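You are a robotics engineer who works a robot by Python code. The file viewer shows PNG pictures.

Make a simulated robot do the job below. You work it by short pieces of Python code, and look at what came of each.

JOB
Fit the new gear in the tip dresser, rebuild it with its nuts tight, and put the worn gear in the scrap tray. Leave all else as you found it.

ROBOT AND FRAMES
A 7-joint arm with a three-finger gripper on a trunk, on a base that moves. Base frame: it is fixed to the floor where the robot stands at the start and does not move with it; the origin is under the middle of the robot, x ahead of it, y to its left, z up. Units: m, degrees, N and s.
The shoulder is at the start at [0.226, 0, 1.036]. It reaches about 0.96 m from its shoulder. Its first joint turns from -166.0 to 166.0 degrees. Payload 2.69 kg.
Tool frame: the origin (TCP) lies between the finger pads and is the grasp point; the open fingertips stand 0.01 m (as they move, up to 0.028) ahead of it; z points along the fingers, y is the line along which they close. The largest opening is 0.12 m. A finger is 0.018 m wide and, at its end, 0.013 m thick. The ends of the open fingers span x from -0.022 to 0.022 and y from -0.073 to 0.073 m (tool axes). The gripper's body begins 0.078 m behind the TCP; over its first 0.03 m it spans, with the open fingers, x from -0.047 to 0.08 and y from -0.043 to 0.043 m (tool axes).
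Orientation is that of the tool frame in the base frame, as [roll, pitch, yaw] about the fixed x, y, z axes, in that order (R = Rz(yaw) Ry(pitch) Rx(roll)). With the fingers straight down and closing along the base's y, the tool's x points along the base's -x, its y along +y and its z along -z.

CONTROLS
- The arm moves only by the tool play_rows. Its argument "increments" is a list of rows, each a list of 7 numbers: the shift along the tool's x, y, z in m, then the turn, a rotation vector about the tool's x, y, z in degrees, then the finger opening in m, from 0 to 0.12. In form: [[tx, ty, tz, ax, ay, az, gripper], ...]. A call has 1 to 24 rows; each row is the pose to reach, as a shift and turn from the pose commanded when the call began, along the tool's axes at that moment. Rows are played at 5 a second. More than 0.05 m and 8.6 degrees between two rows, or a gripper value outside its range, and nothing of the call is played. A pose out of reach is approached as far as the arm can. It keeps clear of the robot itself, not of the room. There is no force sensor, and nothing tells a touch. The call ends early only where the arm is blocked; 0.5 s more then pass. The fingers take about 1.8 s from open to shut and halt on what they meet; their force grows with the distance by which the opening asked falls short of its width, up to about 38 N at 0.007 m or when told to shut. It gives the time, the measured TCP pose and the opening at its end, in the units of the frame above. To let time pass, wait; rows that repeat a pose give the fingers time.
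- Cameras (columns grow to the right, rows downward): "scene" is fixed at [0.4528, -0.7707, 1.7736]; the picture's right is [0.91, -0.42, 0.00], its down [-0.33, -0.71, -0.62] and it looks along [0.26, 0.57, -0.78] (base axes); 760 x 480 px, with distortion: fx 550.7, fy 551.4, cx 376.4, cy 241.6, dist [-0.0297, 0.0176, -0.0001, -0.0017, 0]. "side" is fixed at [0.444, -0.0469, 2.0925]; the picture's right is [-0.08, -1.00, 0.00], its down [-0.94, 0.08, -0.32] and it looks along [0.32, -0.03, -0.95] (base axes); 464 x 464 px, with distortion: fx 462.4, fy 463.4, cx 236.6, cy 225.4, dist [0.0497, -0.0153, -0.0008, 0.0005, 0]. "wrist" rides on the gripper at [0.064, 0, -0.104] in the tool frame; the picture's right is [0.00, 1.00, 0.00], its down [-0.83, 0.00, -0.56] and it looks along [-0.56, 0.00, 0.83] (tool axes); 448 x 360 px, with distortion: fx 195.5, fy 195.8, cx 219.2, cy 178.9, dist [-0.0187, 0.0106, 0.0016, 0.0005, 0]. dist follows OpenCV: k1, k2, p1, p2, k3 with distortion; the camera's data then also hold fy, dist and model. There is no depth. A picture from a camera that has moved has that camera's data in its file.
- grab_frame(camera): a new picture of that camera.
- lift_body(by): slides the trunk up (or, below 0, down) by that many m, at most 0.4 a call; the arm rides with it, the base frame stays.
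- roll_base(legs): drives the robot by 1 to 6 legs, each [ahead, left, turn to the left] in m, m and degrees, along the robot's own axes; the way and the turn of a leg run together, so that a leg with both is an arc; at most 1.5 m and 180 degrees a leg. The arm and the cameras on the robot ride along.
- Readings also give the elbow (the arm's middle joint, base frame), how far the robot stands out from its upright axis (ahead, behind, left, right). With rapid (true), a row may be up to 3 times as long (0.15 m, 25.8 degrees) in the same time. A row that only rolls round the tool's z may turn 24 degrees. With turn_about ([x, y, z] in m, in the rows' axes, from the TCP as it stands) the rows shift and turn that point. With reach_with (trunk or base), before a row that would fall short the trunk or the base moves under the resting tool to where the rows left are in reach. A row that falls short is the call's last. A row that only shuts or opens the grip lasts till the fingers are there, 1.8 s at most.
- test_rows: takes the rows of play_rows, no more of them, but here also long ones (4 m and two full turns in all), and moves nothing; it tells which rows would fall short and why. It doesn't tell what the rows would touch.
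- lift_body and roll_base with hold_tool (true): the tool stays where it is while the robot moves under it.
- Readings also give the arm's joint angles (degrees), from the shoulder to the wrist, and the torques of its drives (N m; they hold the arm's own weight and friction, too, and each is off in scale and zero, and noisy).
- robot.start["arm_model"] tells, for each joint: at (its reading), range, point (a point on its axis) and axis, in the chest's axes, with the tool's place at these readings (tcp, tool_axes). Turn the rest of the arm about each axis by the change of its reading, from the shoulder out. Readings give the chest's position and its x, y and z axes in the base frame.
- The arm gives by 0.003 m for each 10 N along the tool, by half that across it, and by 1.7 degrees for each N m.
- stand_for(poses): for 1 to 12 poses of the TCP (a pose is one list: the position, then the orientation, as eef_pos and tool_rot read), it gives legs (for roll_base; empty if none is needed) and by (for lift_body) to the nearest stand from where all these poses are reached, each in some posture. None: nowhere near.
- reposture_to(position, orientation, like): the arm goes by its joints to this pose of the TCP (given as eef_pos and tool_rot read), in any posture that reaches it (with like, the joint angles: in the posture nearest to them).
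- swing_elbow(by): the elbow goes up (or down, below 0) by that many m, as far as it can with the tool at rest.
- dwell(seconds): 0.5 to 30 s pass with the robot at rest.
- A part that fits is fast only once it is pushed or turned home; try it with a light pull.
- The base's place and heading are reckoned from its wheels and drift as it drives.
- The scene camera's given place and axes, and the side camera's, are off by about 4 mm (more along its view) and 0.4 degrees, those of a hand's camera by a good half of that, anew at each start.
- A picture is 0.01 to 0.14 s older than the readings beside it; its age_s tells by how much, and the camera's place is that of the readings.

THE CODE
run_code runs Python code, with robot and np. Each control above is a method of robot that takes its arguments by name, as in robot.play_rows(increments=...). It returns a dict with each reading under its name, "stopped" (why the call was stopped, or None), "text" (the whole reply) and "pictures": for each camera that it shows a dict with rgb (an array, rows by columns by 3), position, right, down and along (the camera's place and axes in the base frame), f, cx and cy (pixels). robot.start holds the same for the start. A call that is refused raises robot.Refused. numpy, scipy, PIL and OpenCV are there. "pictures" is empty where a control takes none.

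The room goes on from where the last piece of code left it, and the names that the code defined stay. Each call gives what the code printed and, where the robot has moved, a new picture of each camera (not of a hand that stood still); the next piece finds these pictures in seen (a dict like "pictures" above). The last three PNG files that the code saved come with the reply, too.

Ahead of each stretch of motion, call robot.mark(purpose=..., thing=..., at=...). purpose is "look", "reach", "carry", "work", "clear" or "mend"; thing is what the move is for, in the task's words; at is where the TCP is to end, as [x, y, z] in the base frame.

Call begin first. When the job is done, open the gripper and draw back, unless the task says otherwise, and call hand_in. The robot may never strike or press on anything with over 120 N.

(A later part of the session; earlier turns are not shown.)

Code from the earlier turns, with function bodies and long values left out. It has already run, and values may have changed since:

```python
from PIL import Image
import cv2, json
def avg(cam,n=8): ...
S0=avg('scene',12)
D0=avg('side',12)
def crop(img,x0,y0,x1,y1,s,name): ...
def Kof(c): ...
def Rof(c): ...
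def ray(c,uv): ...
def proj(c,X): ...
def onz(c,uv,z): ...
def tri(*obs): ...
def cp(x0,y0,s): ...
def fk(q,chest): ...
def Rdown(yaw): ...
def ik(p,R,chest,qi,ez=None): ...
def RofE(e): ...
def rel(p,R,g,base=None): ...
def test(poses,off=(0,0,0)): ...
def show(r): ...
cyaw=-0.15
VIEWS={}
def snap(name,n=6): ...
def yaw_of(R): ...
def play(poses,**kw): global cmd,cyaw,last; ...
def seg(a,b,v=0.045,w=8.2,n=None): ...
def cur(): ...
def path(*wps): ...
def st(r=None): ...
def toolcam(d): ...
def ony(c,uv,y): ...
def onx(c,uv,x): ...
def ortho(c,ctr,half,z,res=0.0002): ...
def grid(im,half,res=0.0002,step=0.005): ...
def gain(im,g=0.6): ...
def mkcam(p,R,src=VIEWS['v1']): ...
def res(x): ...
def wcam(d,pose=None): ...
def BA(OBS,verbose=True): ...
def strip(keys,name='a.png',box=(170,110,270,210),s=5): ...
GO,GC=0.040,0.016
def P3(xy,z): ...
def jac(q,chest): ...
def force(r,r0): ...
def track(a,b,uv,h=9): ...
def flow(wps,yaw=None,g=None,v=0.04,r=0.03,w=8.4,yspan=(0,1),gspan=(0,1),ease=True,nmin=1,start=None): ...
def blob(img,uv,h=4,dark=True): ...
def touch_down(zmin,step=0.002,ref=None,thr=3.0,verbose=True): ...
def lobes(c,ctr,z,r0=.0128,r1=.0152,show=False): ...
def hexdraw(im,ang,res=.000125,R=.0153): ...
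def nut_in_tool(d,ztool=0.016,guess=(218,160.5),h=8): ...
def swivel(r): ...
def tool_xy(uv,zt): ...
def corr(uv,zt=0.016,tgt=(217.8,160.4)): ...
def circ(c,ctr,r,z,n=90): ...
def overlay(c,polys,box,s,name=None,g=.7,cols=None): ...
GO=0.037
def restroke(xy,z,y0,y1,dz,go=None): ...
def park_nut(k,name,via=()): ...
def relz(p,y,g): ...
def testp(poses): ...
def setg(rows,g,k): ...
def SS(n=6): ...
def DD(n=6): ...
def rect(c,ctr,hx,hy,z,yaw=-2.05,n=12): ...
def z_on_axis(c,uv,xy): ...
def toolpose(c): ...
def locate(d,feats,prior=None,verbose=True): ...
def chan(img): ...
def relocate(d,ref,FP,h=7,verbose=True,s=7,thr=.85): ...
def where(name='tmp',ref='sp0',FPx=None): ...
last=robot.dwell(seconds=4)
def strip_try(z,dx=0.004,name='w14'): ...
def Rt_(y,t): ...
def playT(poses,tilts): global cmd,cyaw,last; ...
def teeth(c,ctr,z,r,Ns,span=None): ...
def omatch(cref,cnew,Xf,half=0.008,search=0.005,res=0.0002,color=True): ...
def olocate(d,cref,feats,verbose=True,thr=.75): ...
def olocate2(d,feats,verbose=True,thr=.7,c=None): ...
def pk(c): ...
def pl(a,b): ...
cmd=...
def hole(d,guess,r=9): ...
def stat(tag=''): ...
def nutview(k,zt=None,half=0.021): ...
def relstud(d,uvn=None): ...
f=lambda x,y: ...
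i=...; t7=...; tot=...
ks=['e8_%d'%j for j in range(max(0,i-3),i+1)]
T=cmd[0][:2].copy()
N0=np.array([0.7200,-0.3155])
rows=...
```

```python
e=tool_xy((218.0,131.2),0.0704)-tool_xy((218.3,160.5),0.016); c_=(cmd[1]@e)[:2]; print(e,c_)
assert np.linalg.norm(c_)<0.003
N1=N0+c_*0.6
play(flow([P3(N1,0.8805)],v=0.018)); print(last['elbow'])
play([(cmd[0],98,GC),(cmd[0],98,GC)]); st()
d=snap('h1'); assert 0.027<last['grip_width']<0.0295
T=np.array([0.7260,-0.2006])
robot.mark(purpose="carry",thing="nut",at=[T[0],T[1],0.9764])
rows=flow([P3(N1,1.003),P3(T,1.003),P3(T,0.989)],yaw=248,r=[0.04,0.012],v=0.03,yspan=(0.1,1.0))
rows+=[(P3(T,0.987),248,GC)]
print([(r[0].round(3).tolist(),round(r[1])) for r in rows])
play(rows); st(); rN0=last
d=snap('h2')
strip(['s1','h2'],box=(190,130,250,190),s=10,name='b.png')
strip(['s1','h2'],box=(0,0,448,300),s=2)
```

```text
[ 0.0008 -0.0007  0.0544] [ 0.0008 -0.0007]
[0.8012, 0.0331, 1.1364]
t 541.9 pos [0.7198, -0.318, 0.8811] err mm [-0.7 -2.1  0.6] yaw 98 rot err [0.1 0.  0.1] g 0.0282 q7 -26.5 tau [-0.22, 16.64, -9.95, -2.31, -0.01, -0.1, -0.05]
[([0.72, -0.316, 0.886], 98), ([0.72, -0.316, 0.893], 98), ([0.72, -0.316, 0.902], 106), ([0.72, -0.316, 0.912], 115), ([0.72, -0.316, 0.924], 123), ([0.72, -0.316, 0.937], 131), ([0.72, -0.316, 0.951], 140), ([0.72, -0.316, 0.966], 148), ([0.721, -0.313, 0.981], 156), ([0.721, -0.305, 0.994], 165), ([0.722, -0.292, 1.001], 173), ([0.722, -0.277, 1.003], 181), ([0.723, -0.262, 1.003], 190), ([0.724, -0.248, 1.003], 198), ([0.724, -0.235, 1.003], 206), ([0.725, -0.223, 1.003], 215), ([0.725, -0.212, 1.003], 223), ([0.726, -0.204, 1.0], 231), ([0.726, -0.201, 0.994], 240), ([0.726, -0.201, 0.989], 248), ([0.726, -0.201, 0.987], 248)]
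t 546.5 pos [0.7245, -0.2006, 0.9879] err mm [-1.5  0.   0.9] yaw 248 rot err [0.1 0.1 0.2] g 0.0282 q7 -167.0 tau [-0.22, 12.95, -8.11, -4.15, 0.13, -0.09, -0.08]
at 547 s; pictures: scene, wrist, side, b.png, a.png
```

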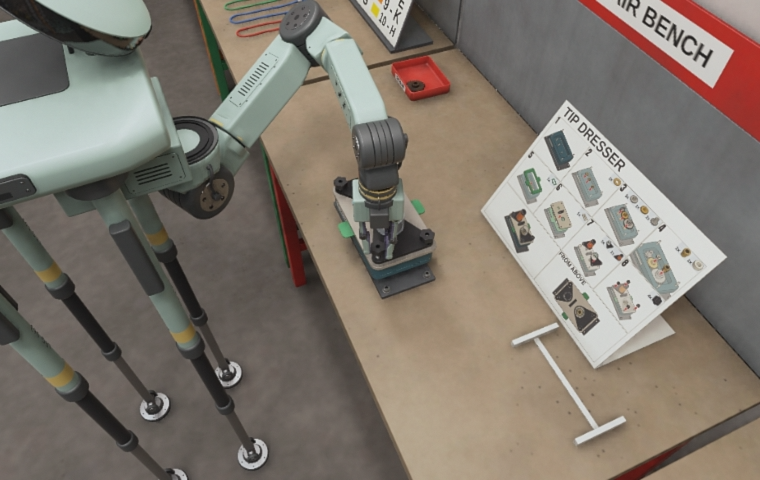

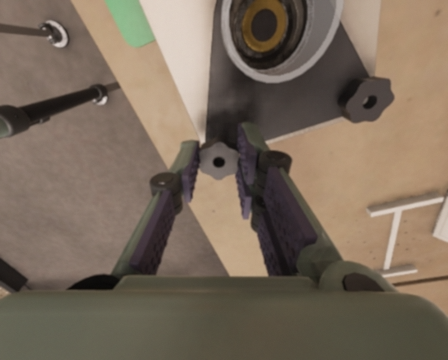

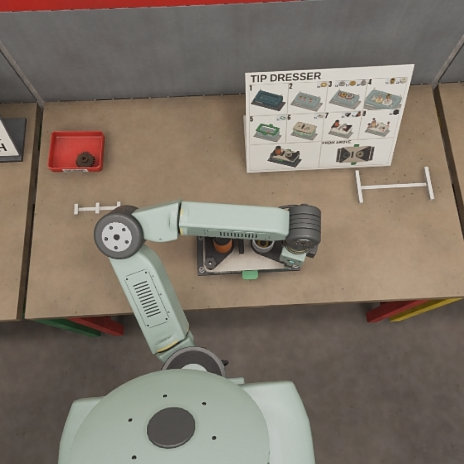

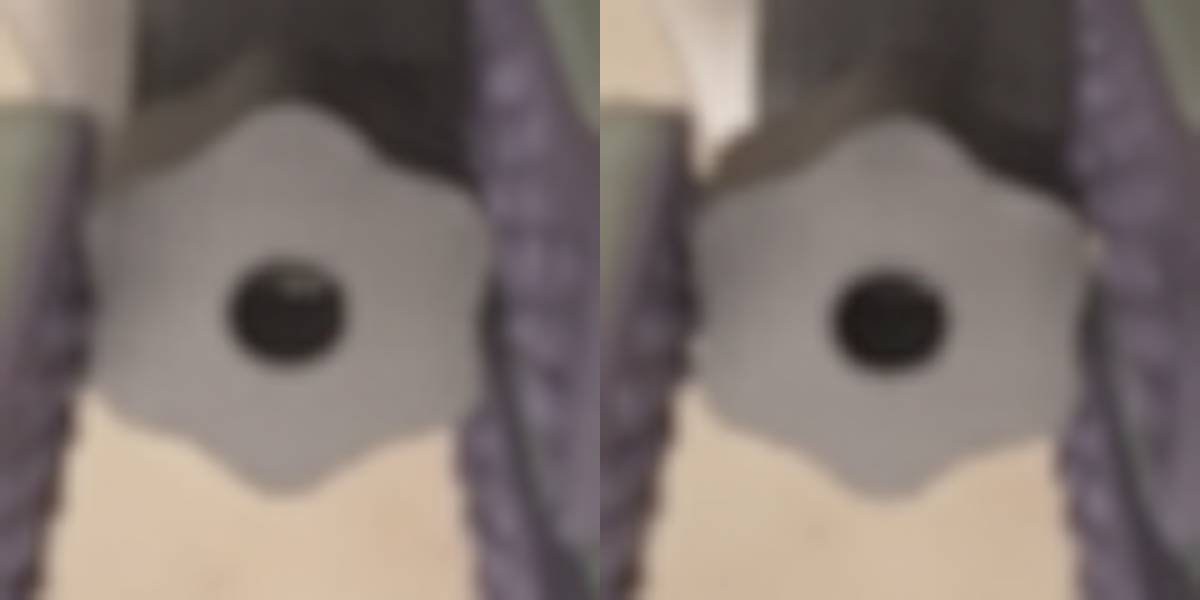

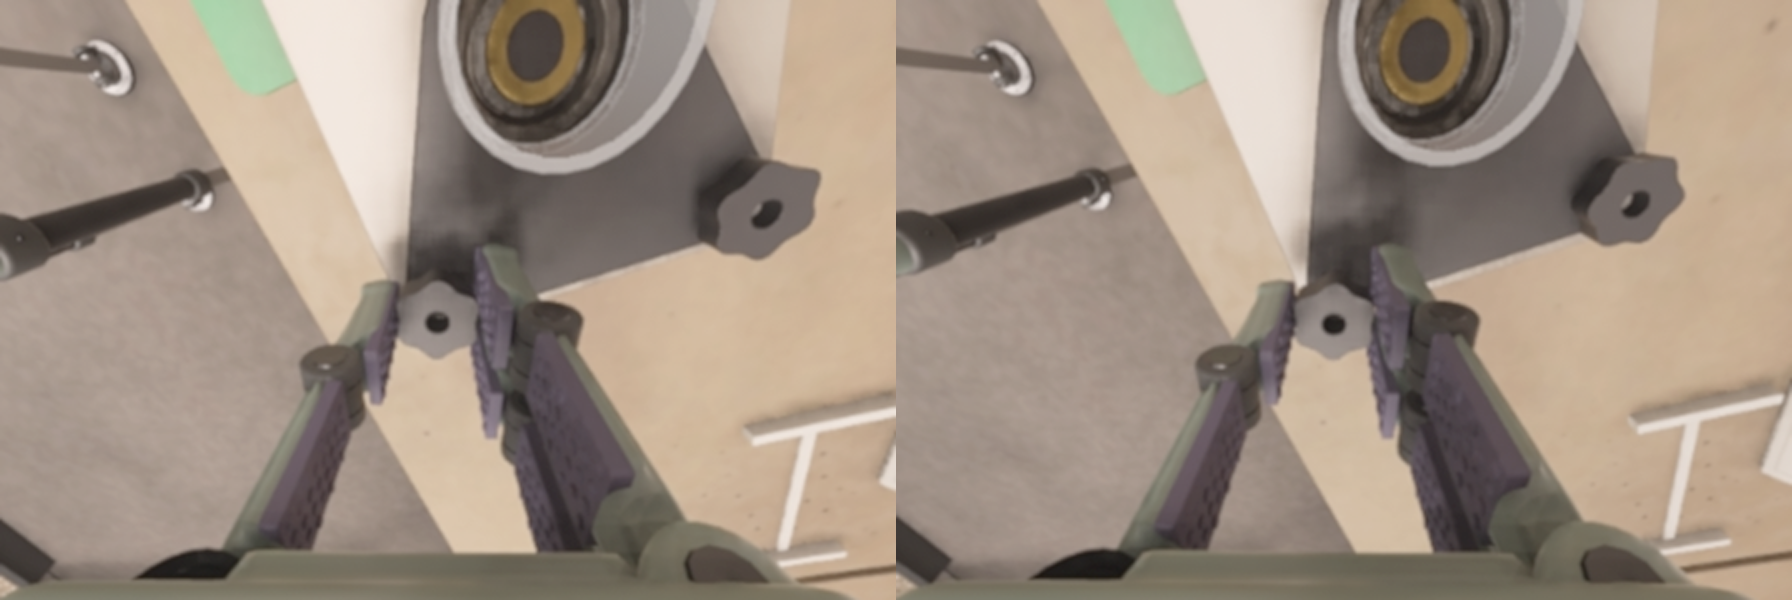

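```python
v=VIEWS['s1']; cref=wcam(v,(np.array([0.7260,-0.2006,0.9753]),v['cmd'][1]))
f=lambda x,y:(x/2-.25,y/2-.25)
fN=[(cref,onz(cref,f(534,48),0.933),0.009),(cref,onz(cref,f(766,212),0.9555),0.006),(cref,onz(cref,f(258,94),0.925),0.006),(cref,onz(cref,f(426,433),0.848),0.008),(cref,onz(cref,f(755,437),0.85),0.014),(cref,onz(cref,f(810,430),0.85),0.014)]
rl=relstud(VIEWS['h2'])
dn=cmd[1]@(tool_xy((218.4,161.7),0.016)-tool_xy((218.3,160.9),0.016)); print('nut in hand',(dn*1000).round(1),'nut rel stud',((rl+dn)*1000).round(1))
```

```text
tool [ 0.7257 -0.2005  0.9879] -cmd [-0.3  0.1  0.9] rot [-0.11 -0.07  0.06] 6 of 6 resid [[0.2, 0.1], [-0.1, -0.1], [-0.2, 0.0], [0.1, -0.1], [0.2, 0.1], [-0.1, 0.1]]
rel to on-stud pose [-0.3  0.1 12.6]
nut in hand [-0.2 -0.6 -0. ] nut rel stud [-0.5 -0.5 12.6]
at 547 s; pictures: none, as the robot has not moved
```

```python
T1=T+[0.0004,0.0003]
play(flow([P3(T1,0.9845),P3(T1,0.9790)],v=0.003,r=0.001)); stat(); F=force(last,rN0); print(F)
d=snap('h3'); rl=relstud(d); print(((rl+dn)*1000).round(1))
assert F[2]>-4.5 and rl[2]<0.0065 and np.linalg.norm((rl+dn)[:2])<0.002
play(flow([P3(T1,0.9745)],v=0.003)); stat(); F=force(last,rN0); print(F)
d=snap('h4'); rl=relstud(d)
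robot.mark(purpose="work",thing="nut",at=[T[0],T[1],0.9704])
play(seg(cur(),(P3(T,0.9737),-52,GC),w=23.9)); stat(); r1=last
d=snap('h5')
play([(P3(T,0.9790),-52,GC)]); stat(); print(force(last,r1))
d=snap('h6')
strip(['h4','h5','h6'],box=(160,100,280,220),s=4)
```

```text
t 547.7 z 0.9818 err [-0.9  0.3  2.8] yaw 248.0 rot [0.4 0.1 0.2] g 0.0282 t7 -0.1
[-1.3 -2.9 -1.1]
tool [ 0.7264 -0.1997  0.9811] -cmd [-0.   0.6  2.1] rot [ 0.12 -0.07  0.01] 6 of 6 resid [[0.2, 0.1], [-0.0, -0.1], [-0.2, 0.1], [0.1, -0.2], [-0.0, 0.0], [-0.0, 0.1]]
rel to on-stud pose [0.4 0.9 5.8]
[0.2 0.3 5.8]
 t 548.3 z 0.9775 err [-1.6  1.   3. ] yaw 248.0 rot [0.4 0.  0.2] g 0.0282 t7 -0.09
[-2.9 -6.4 -5.7]
tool [ 0.7264 -0.1991  0.9781] -cmd [-0.   1.2  3.6] rot [ 0.32 -0.09  0.02] 6 of 6 resid [[0.1, -0.2], [-0.0, 0.1], [-0.1, 0.1], [0.2, -0.1], [-0.0, -0.0], [-0.0, 0.1]]
rel to on-stud pose [0.4 1.5 2.8]
 t 551.4 z 0.9762 err [-1.5 -0.2  2.5] yaw -52.0 rot [-0.1  0.   0.2] g 0.0282 t7 -0.07
 t 551.8 z 0.9762 err [-1.4 -0.3 -2.8] yaw -52 rot [0.1 0.2 0.1] g 0.0282 t7 0.01
[ 1.2  5.3 15. ]
at 552 s; pictures: scene, wrist, side, a.png
```

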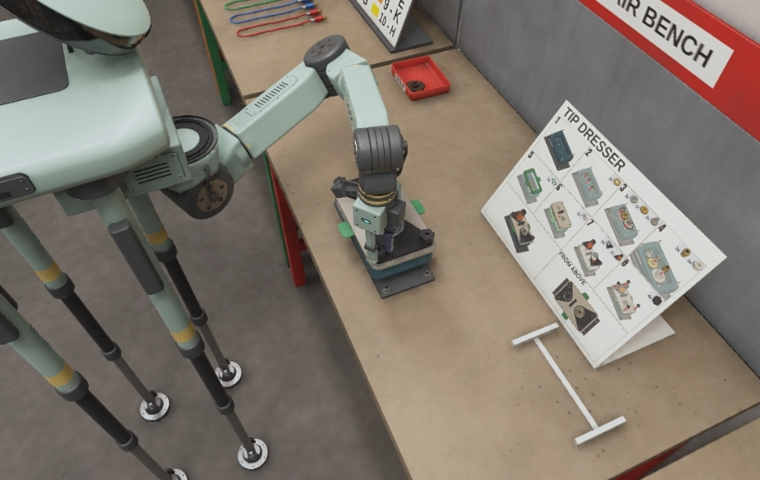

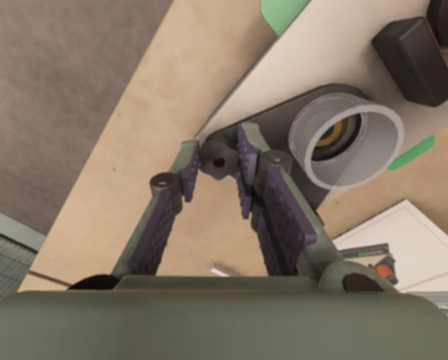

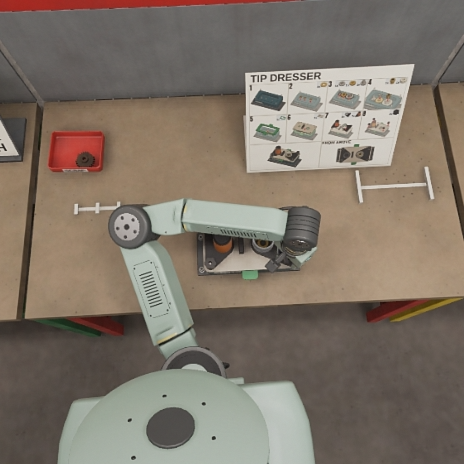

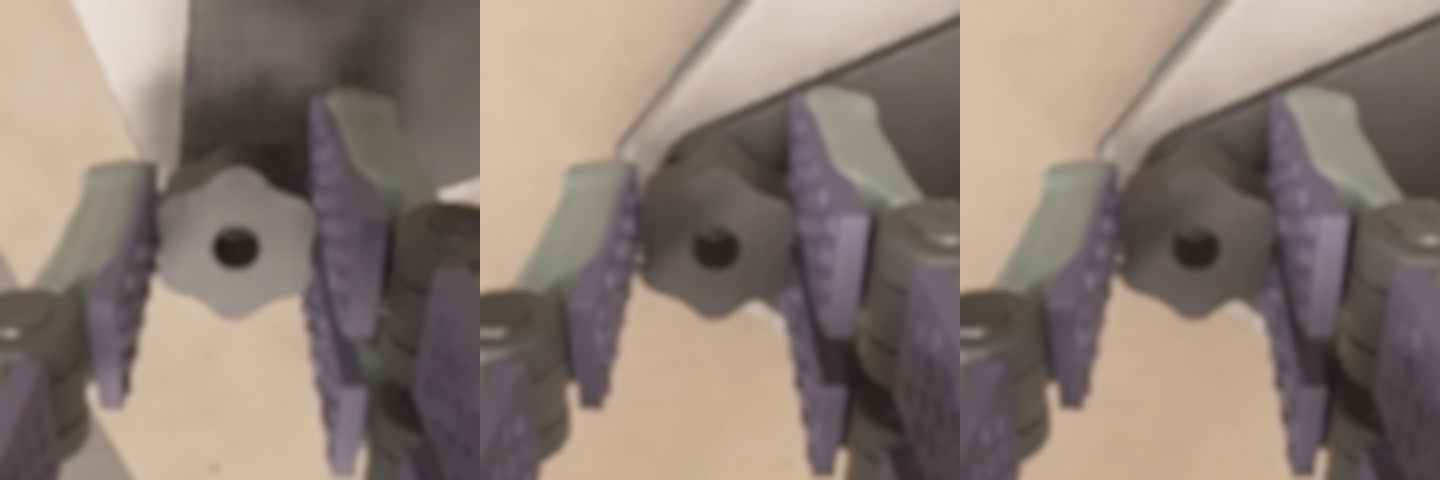

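```python
play([(P3(T,0.9755),-52,GC)])
for k in range(1,4):
    z=0.9704+(1460-300*k)/240*0.001
    restroke(T,z,248,-52,-0.00125); ez,t7=stat(300*(k+1))
    d=snap('h7_%d'%k,3)
    assert abs(t7)<0.35 and abs(ez)<1.3
restroke(T,0.9715,248,-4,-0.001); tot=1452; ez,t7=stat(tot); d=snap('h8_0',4)
play([(cmd[0]-[0,0,.0001],-16,GC),(cmd[0]-[0,0,.0001],-28,GC)]); ez,t7=stat(1476); d=snap('h8_1',4)
play([(cmd[0],-39,GC)]); ez,t7=stat(1487); d=snap('h8_2',4)
Image.fromarray(np.hstack([nutview(k) for k in ['h8_0','h8_1','h8_2']])).save('a.png')
```

```text
600 t 560.0 z 0.976 err [0.  0.1 2. ] yaw -52.0 rot [-0.2 -0.1 -0.2] g 0.0277 t7 -0.01
900 t 567.5 z 0.9738 err [-0.7 -1.9  1.1] yaw -52.0 rot [-0.2  0.1 -0.2] g 0.0284 t7 -0.11
1200 t 575.0 z 0.9726 err [-0.5 -1.1  1.1] yaw -52.0 rot [ 0.1 -0.  -0. ] g 0.028 t7 0.01
1452 t 582.2 z 0.9725 err [-0.3 -1.   2. ] yaw -4.0 rot [-0.1 -0.2 -0. ] g 0.0276 t7 0.05
1476 t 582.9 z 0.9725 err [-0.6 -1.4  2.1] yaw -28 rot [-0.3 -0.1  1.1] g 0.0276 t7 0.43
1487 t 583.5 z 0.9721 err [-0.6 -0.8  1.7] yaw -39 rot [-0.2 -0.3  0.9] g 0.0276 t7 0.58
at 583 s; pictures: scene, wrist, side, a.png
```

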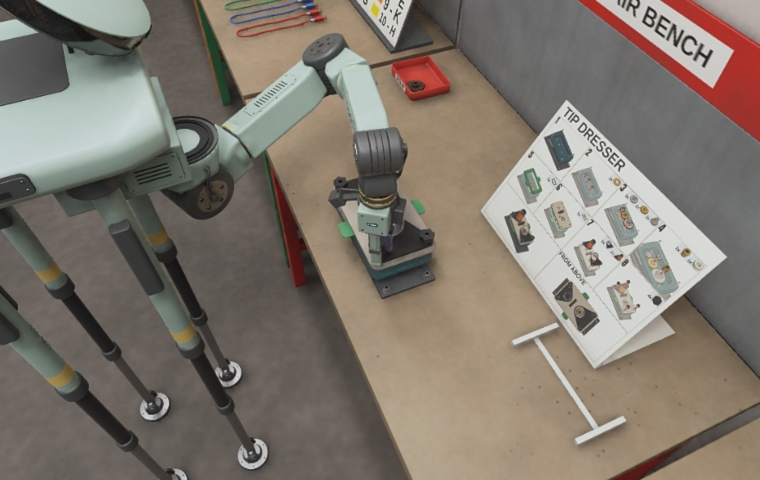

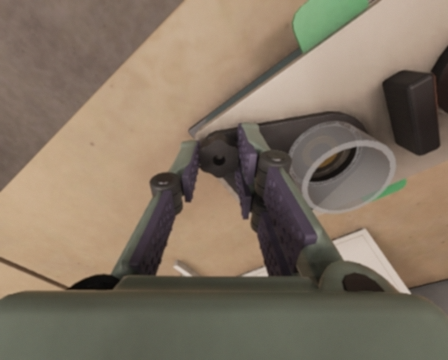

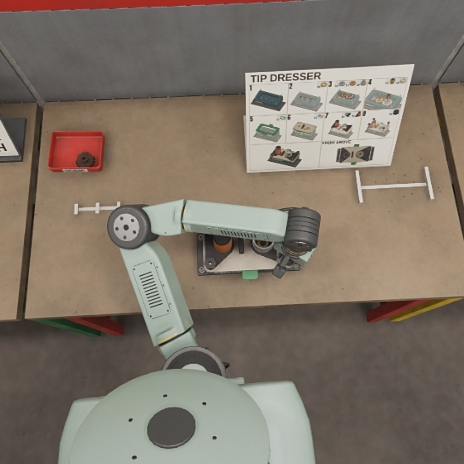

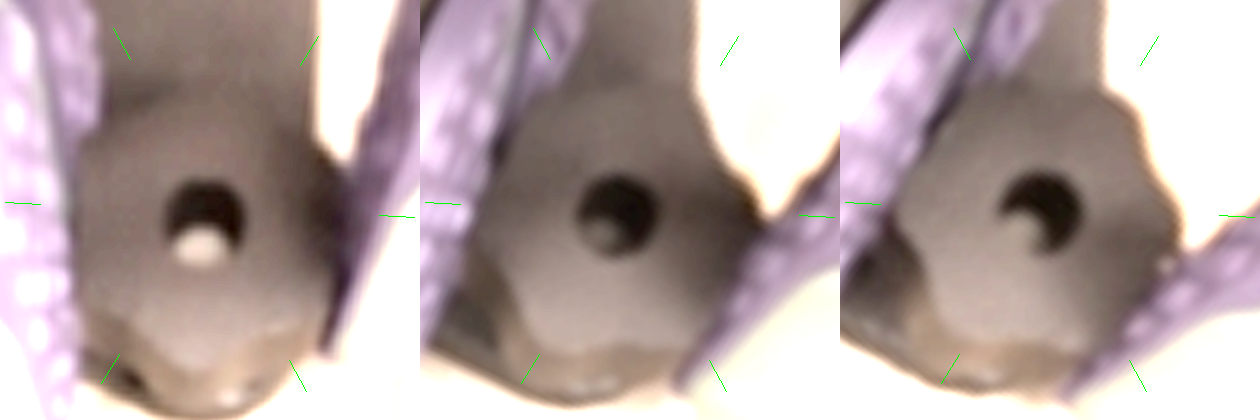

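```python
play([(cmd[0],-48,GC)]); ez,t7=stat(1496); d=snap('h8_3',4)
Image.fromarray(np.hstack([nutview(k) for k in ['h8_1','h8_2','h8_3']])).save('a.png')
```

```text
1496 t 584.0 z 0.9713 err [-1.7 -0.4  0.9] yaw -48 rot [-0.  -0.1  0.9] g 0.0279 t7 0.37
at 584 s; pictures: scene, wrist, side, a.png
```

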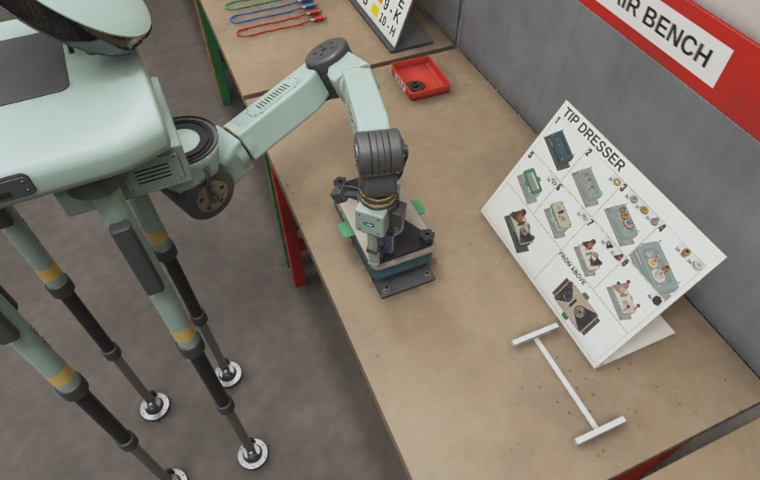

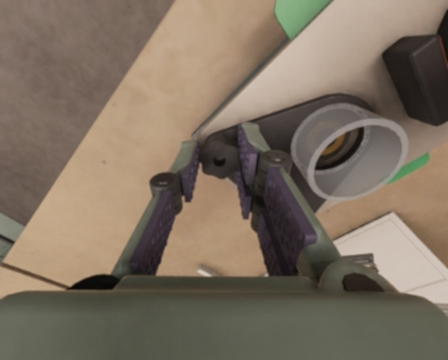

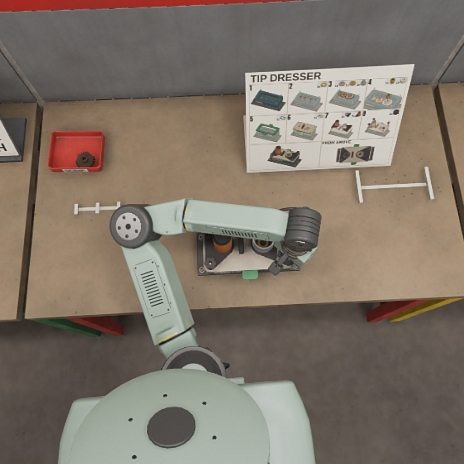

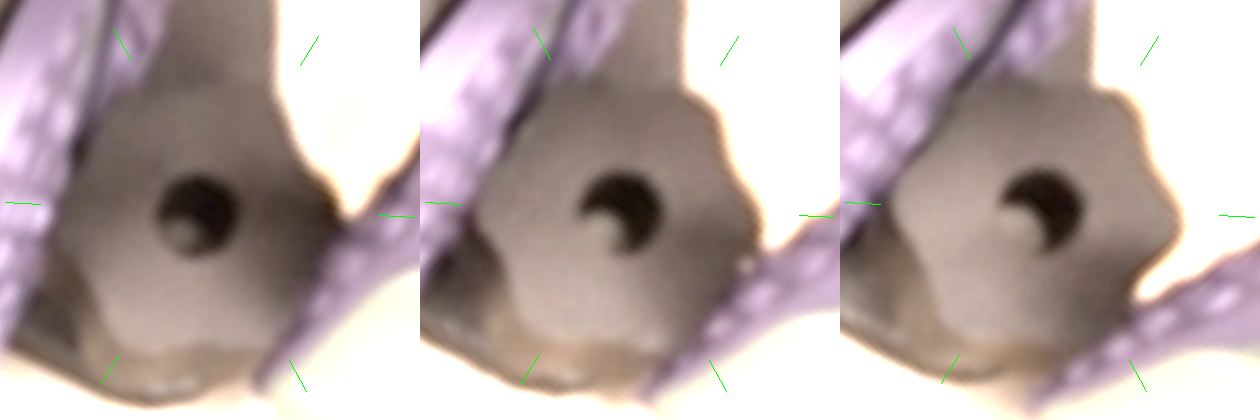

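```python
T=cmd[0][:2].copy()
E=np.array([0.66,-0.30,1.13])
robot.mark(purpose="clear",thing="tip dresser",at=E.tolist())
play([(cmd[0],cyaw,GO),(cmd[0],cyaw,GO)])
rows=flow([P3(T,1.05),E],yaw=-20,r=0.035,yspan=(0.3,1.0),v=0.036)
k=next(i for i,r in enumerate(rows) if r[0][2]>1.03)
rows=setg(rows,0.08,k)
play(rows); st(); print(last['elbow'])
S=SS(); D=DD(); d=snap('end')
def cr(c,box,s): return cv2.resize(gain(c['rgb'],.8)[box[1]:box[3],box[0]:box[2]],None,fx=s,fy=s,interpolation=cv2.INTER_CUBIC)
Image.fromarray(np.hstack([cr(S0,(320,140,460,310),6),cr(S,(320,140,460,310),6)])).save('a.png')
Image.fromarray(np.vstack([cr(D0,(30,50,450,320),3),cr(D,(30,50,450,320),3)])).save('b.png')
Image.fromarray(np.hstack([cr(S,(380,45,465,110),8),cv2.resize(cr(D,(40,120,115,182),8),(629,520))])).save('c.png')
```

```text
t 586.8 pos [0.6609, -0.2993, 1.1324] err mm [0.9 0.7 2.4] yaw -20.0 rot err [0.1 0.3 0.3] g 0.0796 q7 88.3 tau [-0.6, 13.56, -8.41, -3.99, 0.02, -0.1, -0.11]
[0.7572, 0.0196, 1.2318]
at 587 s; pictures: scene, wrist, side, a.png, b.png, c.png
```

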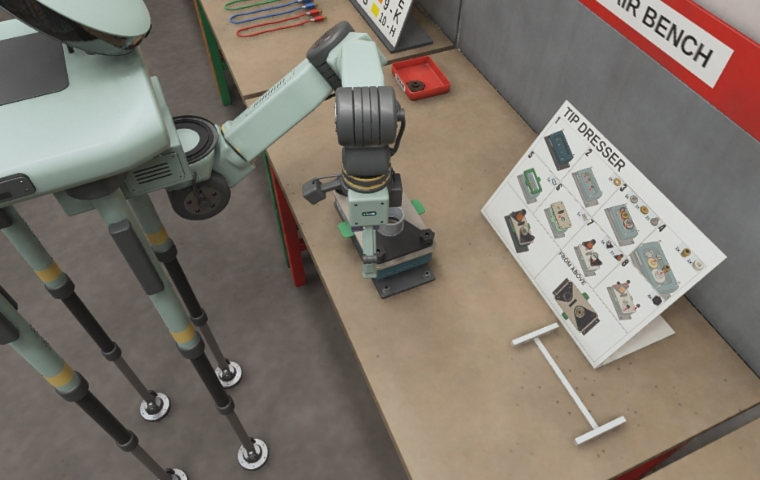

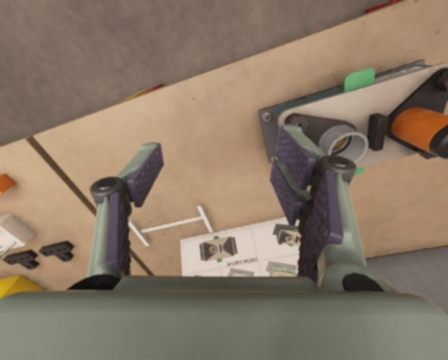

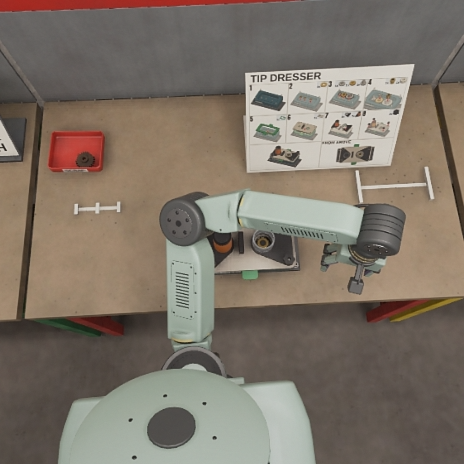

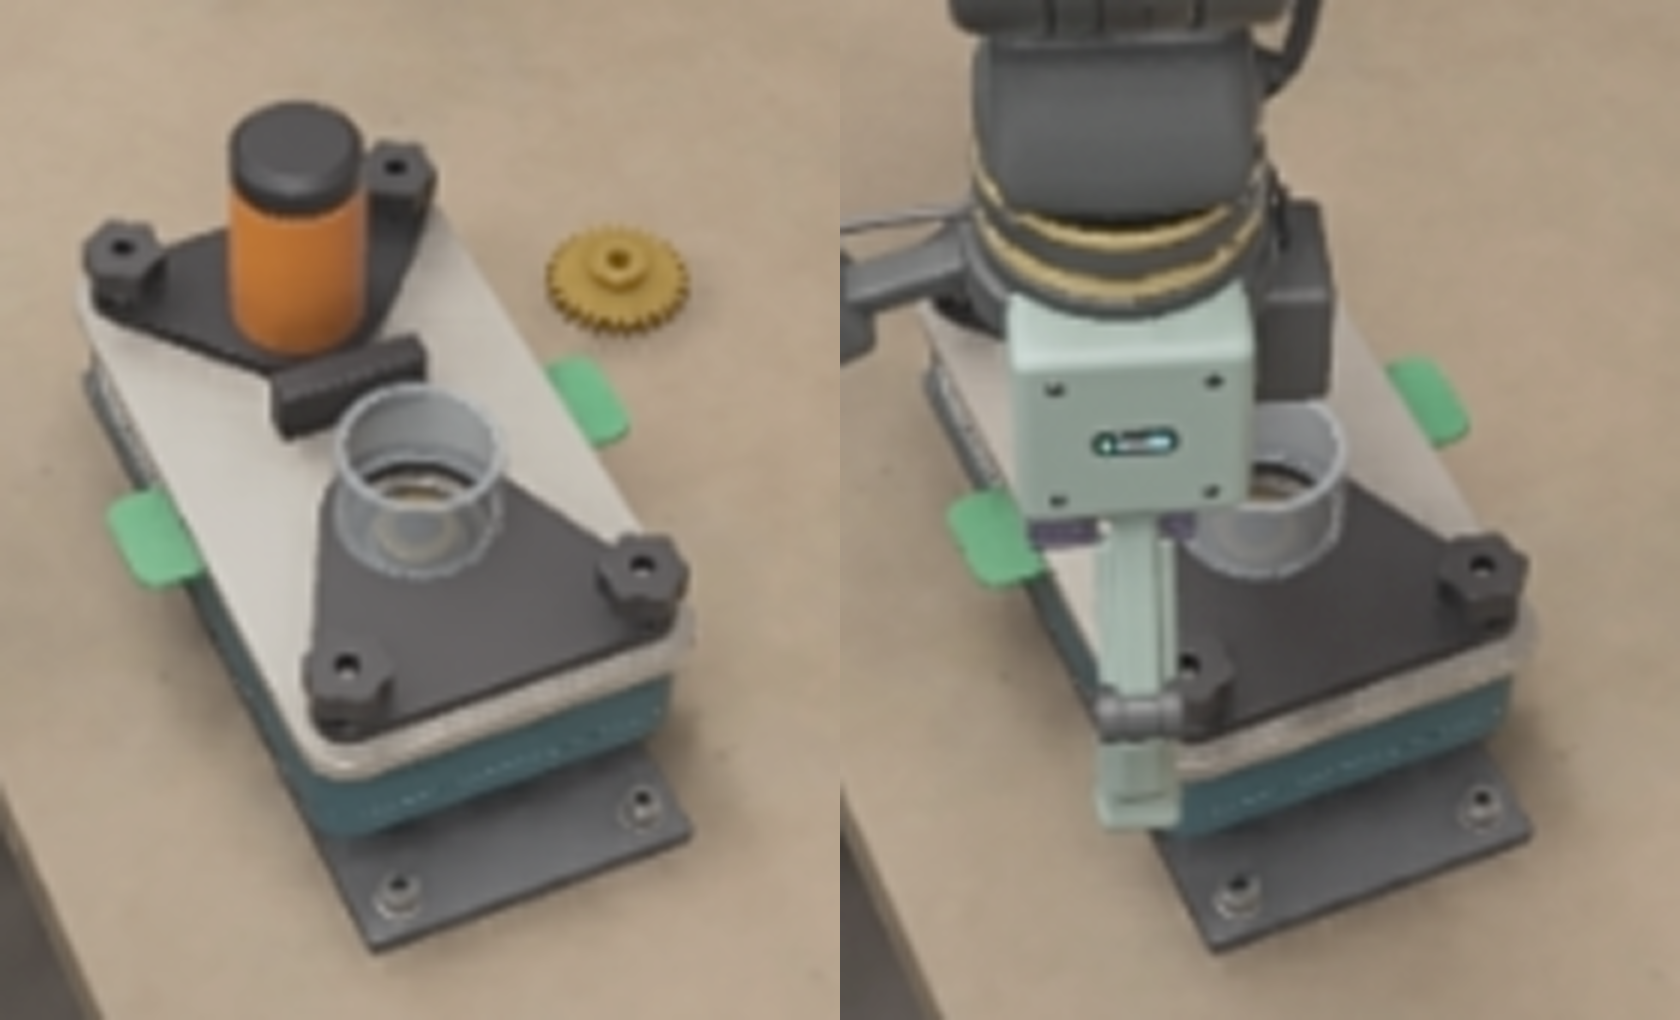

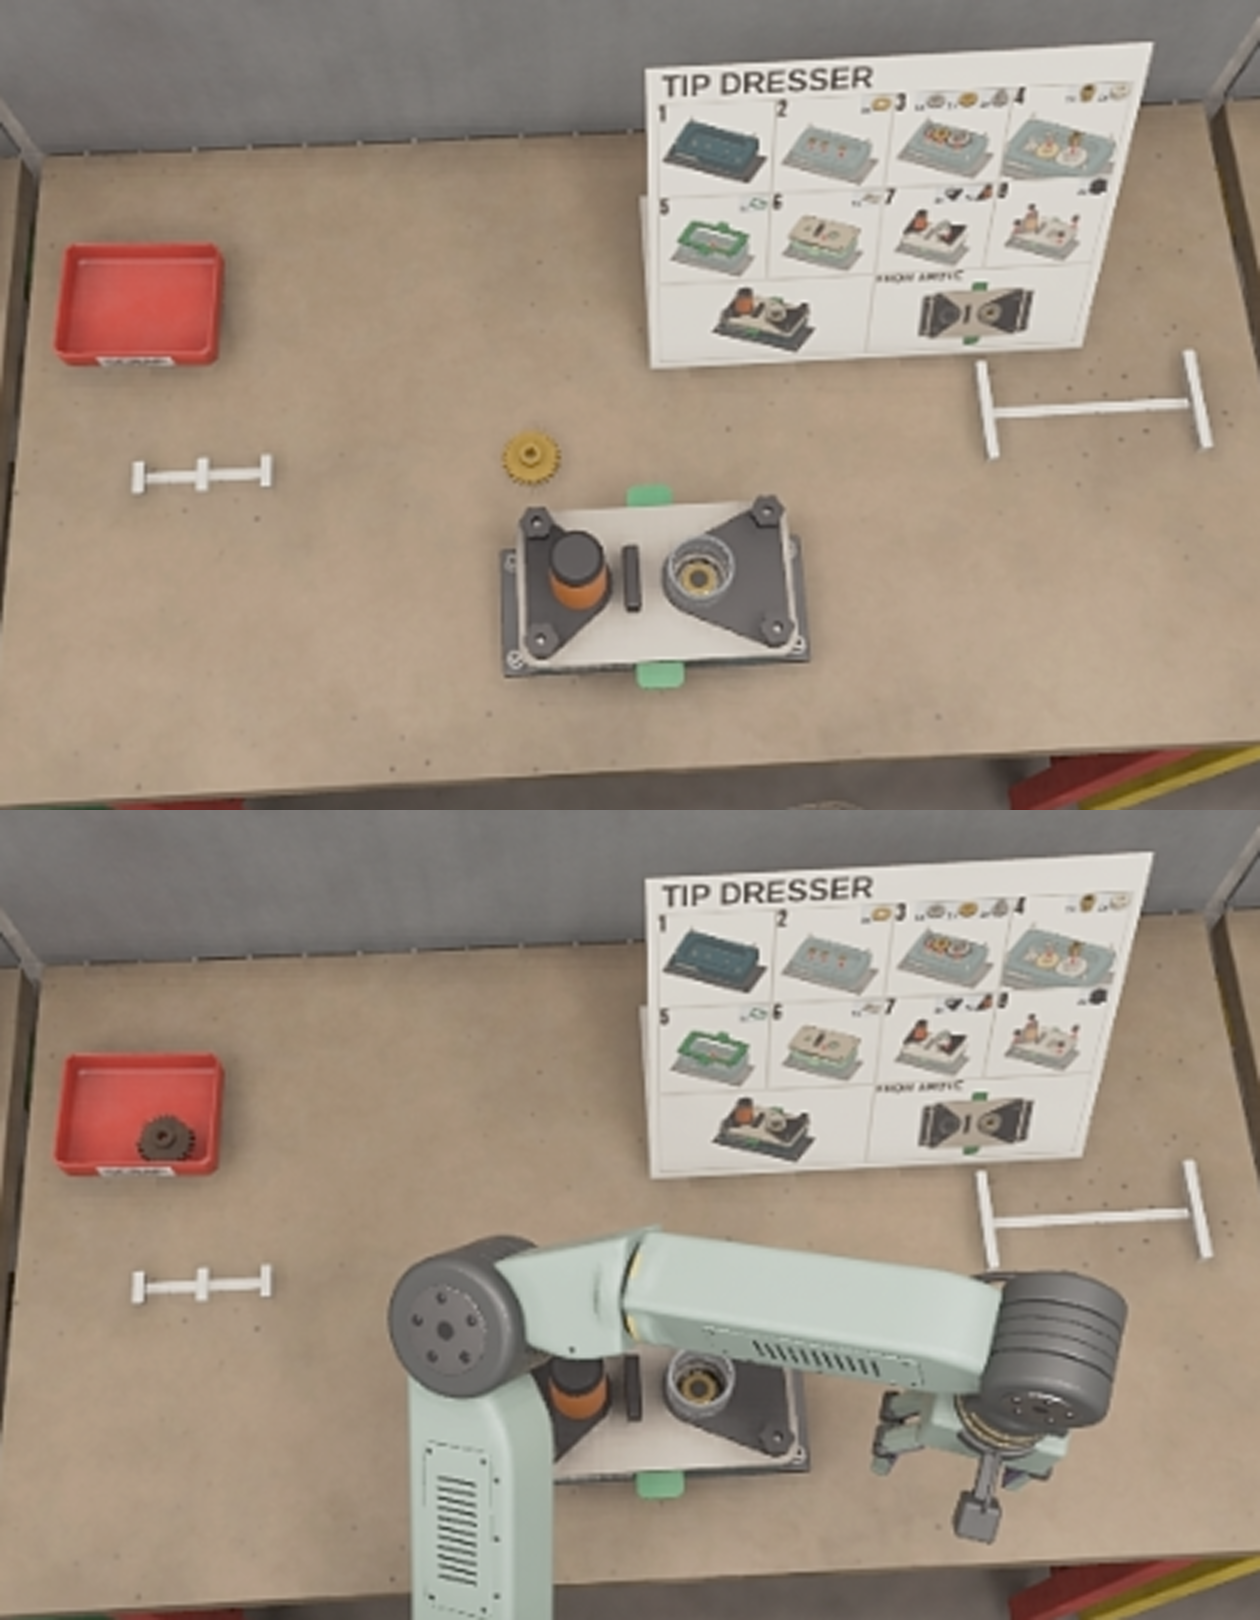

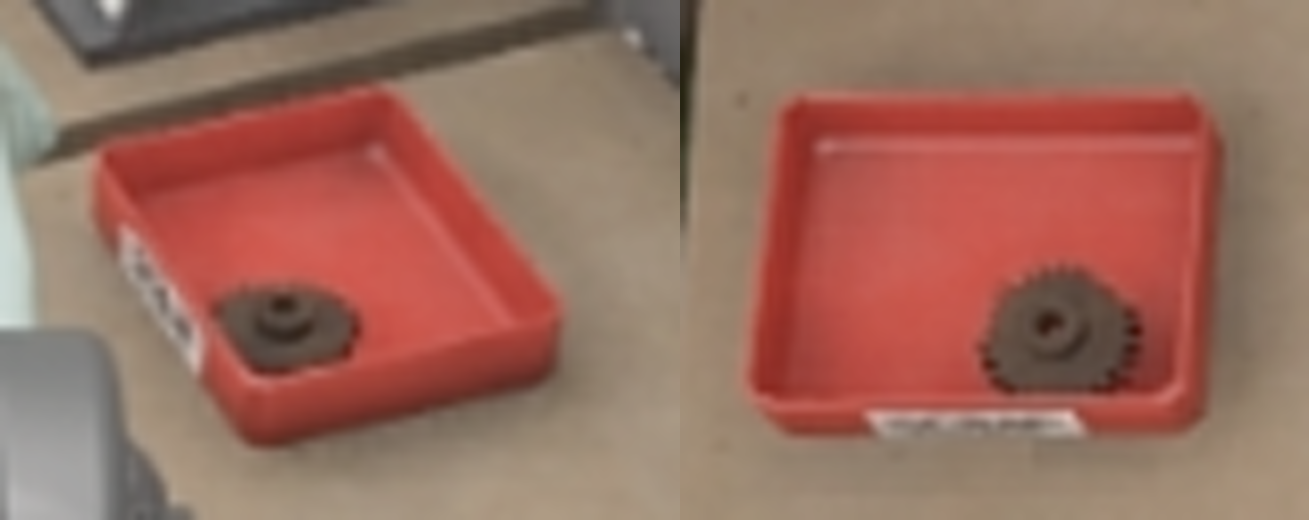

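Request:
hand_in()

```text
Handed in.
```

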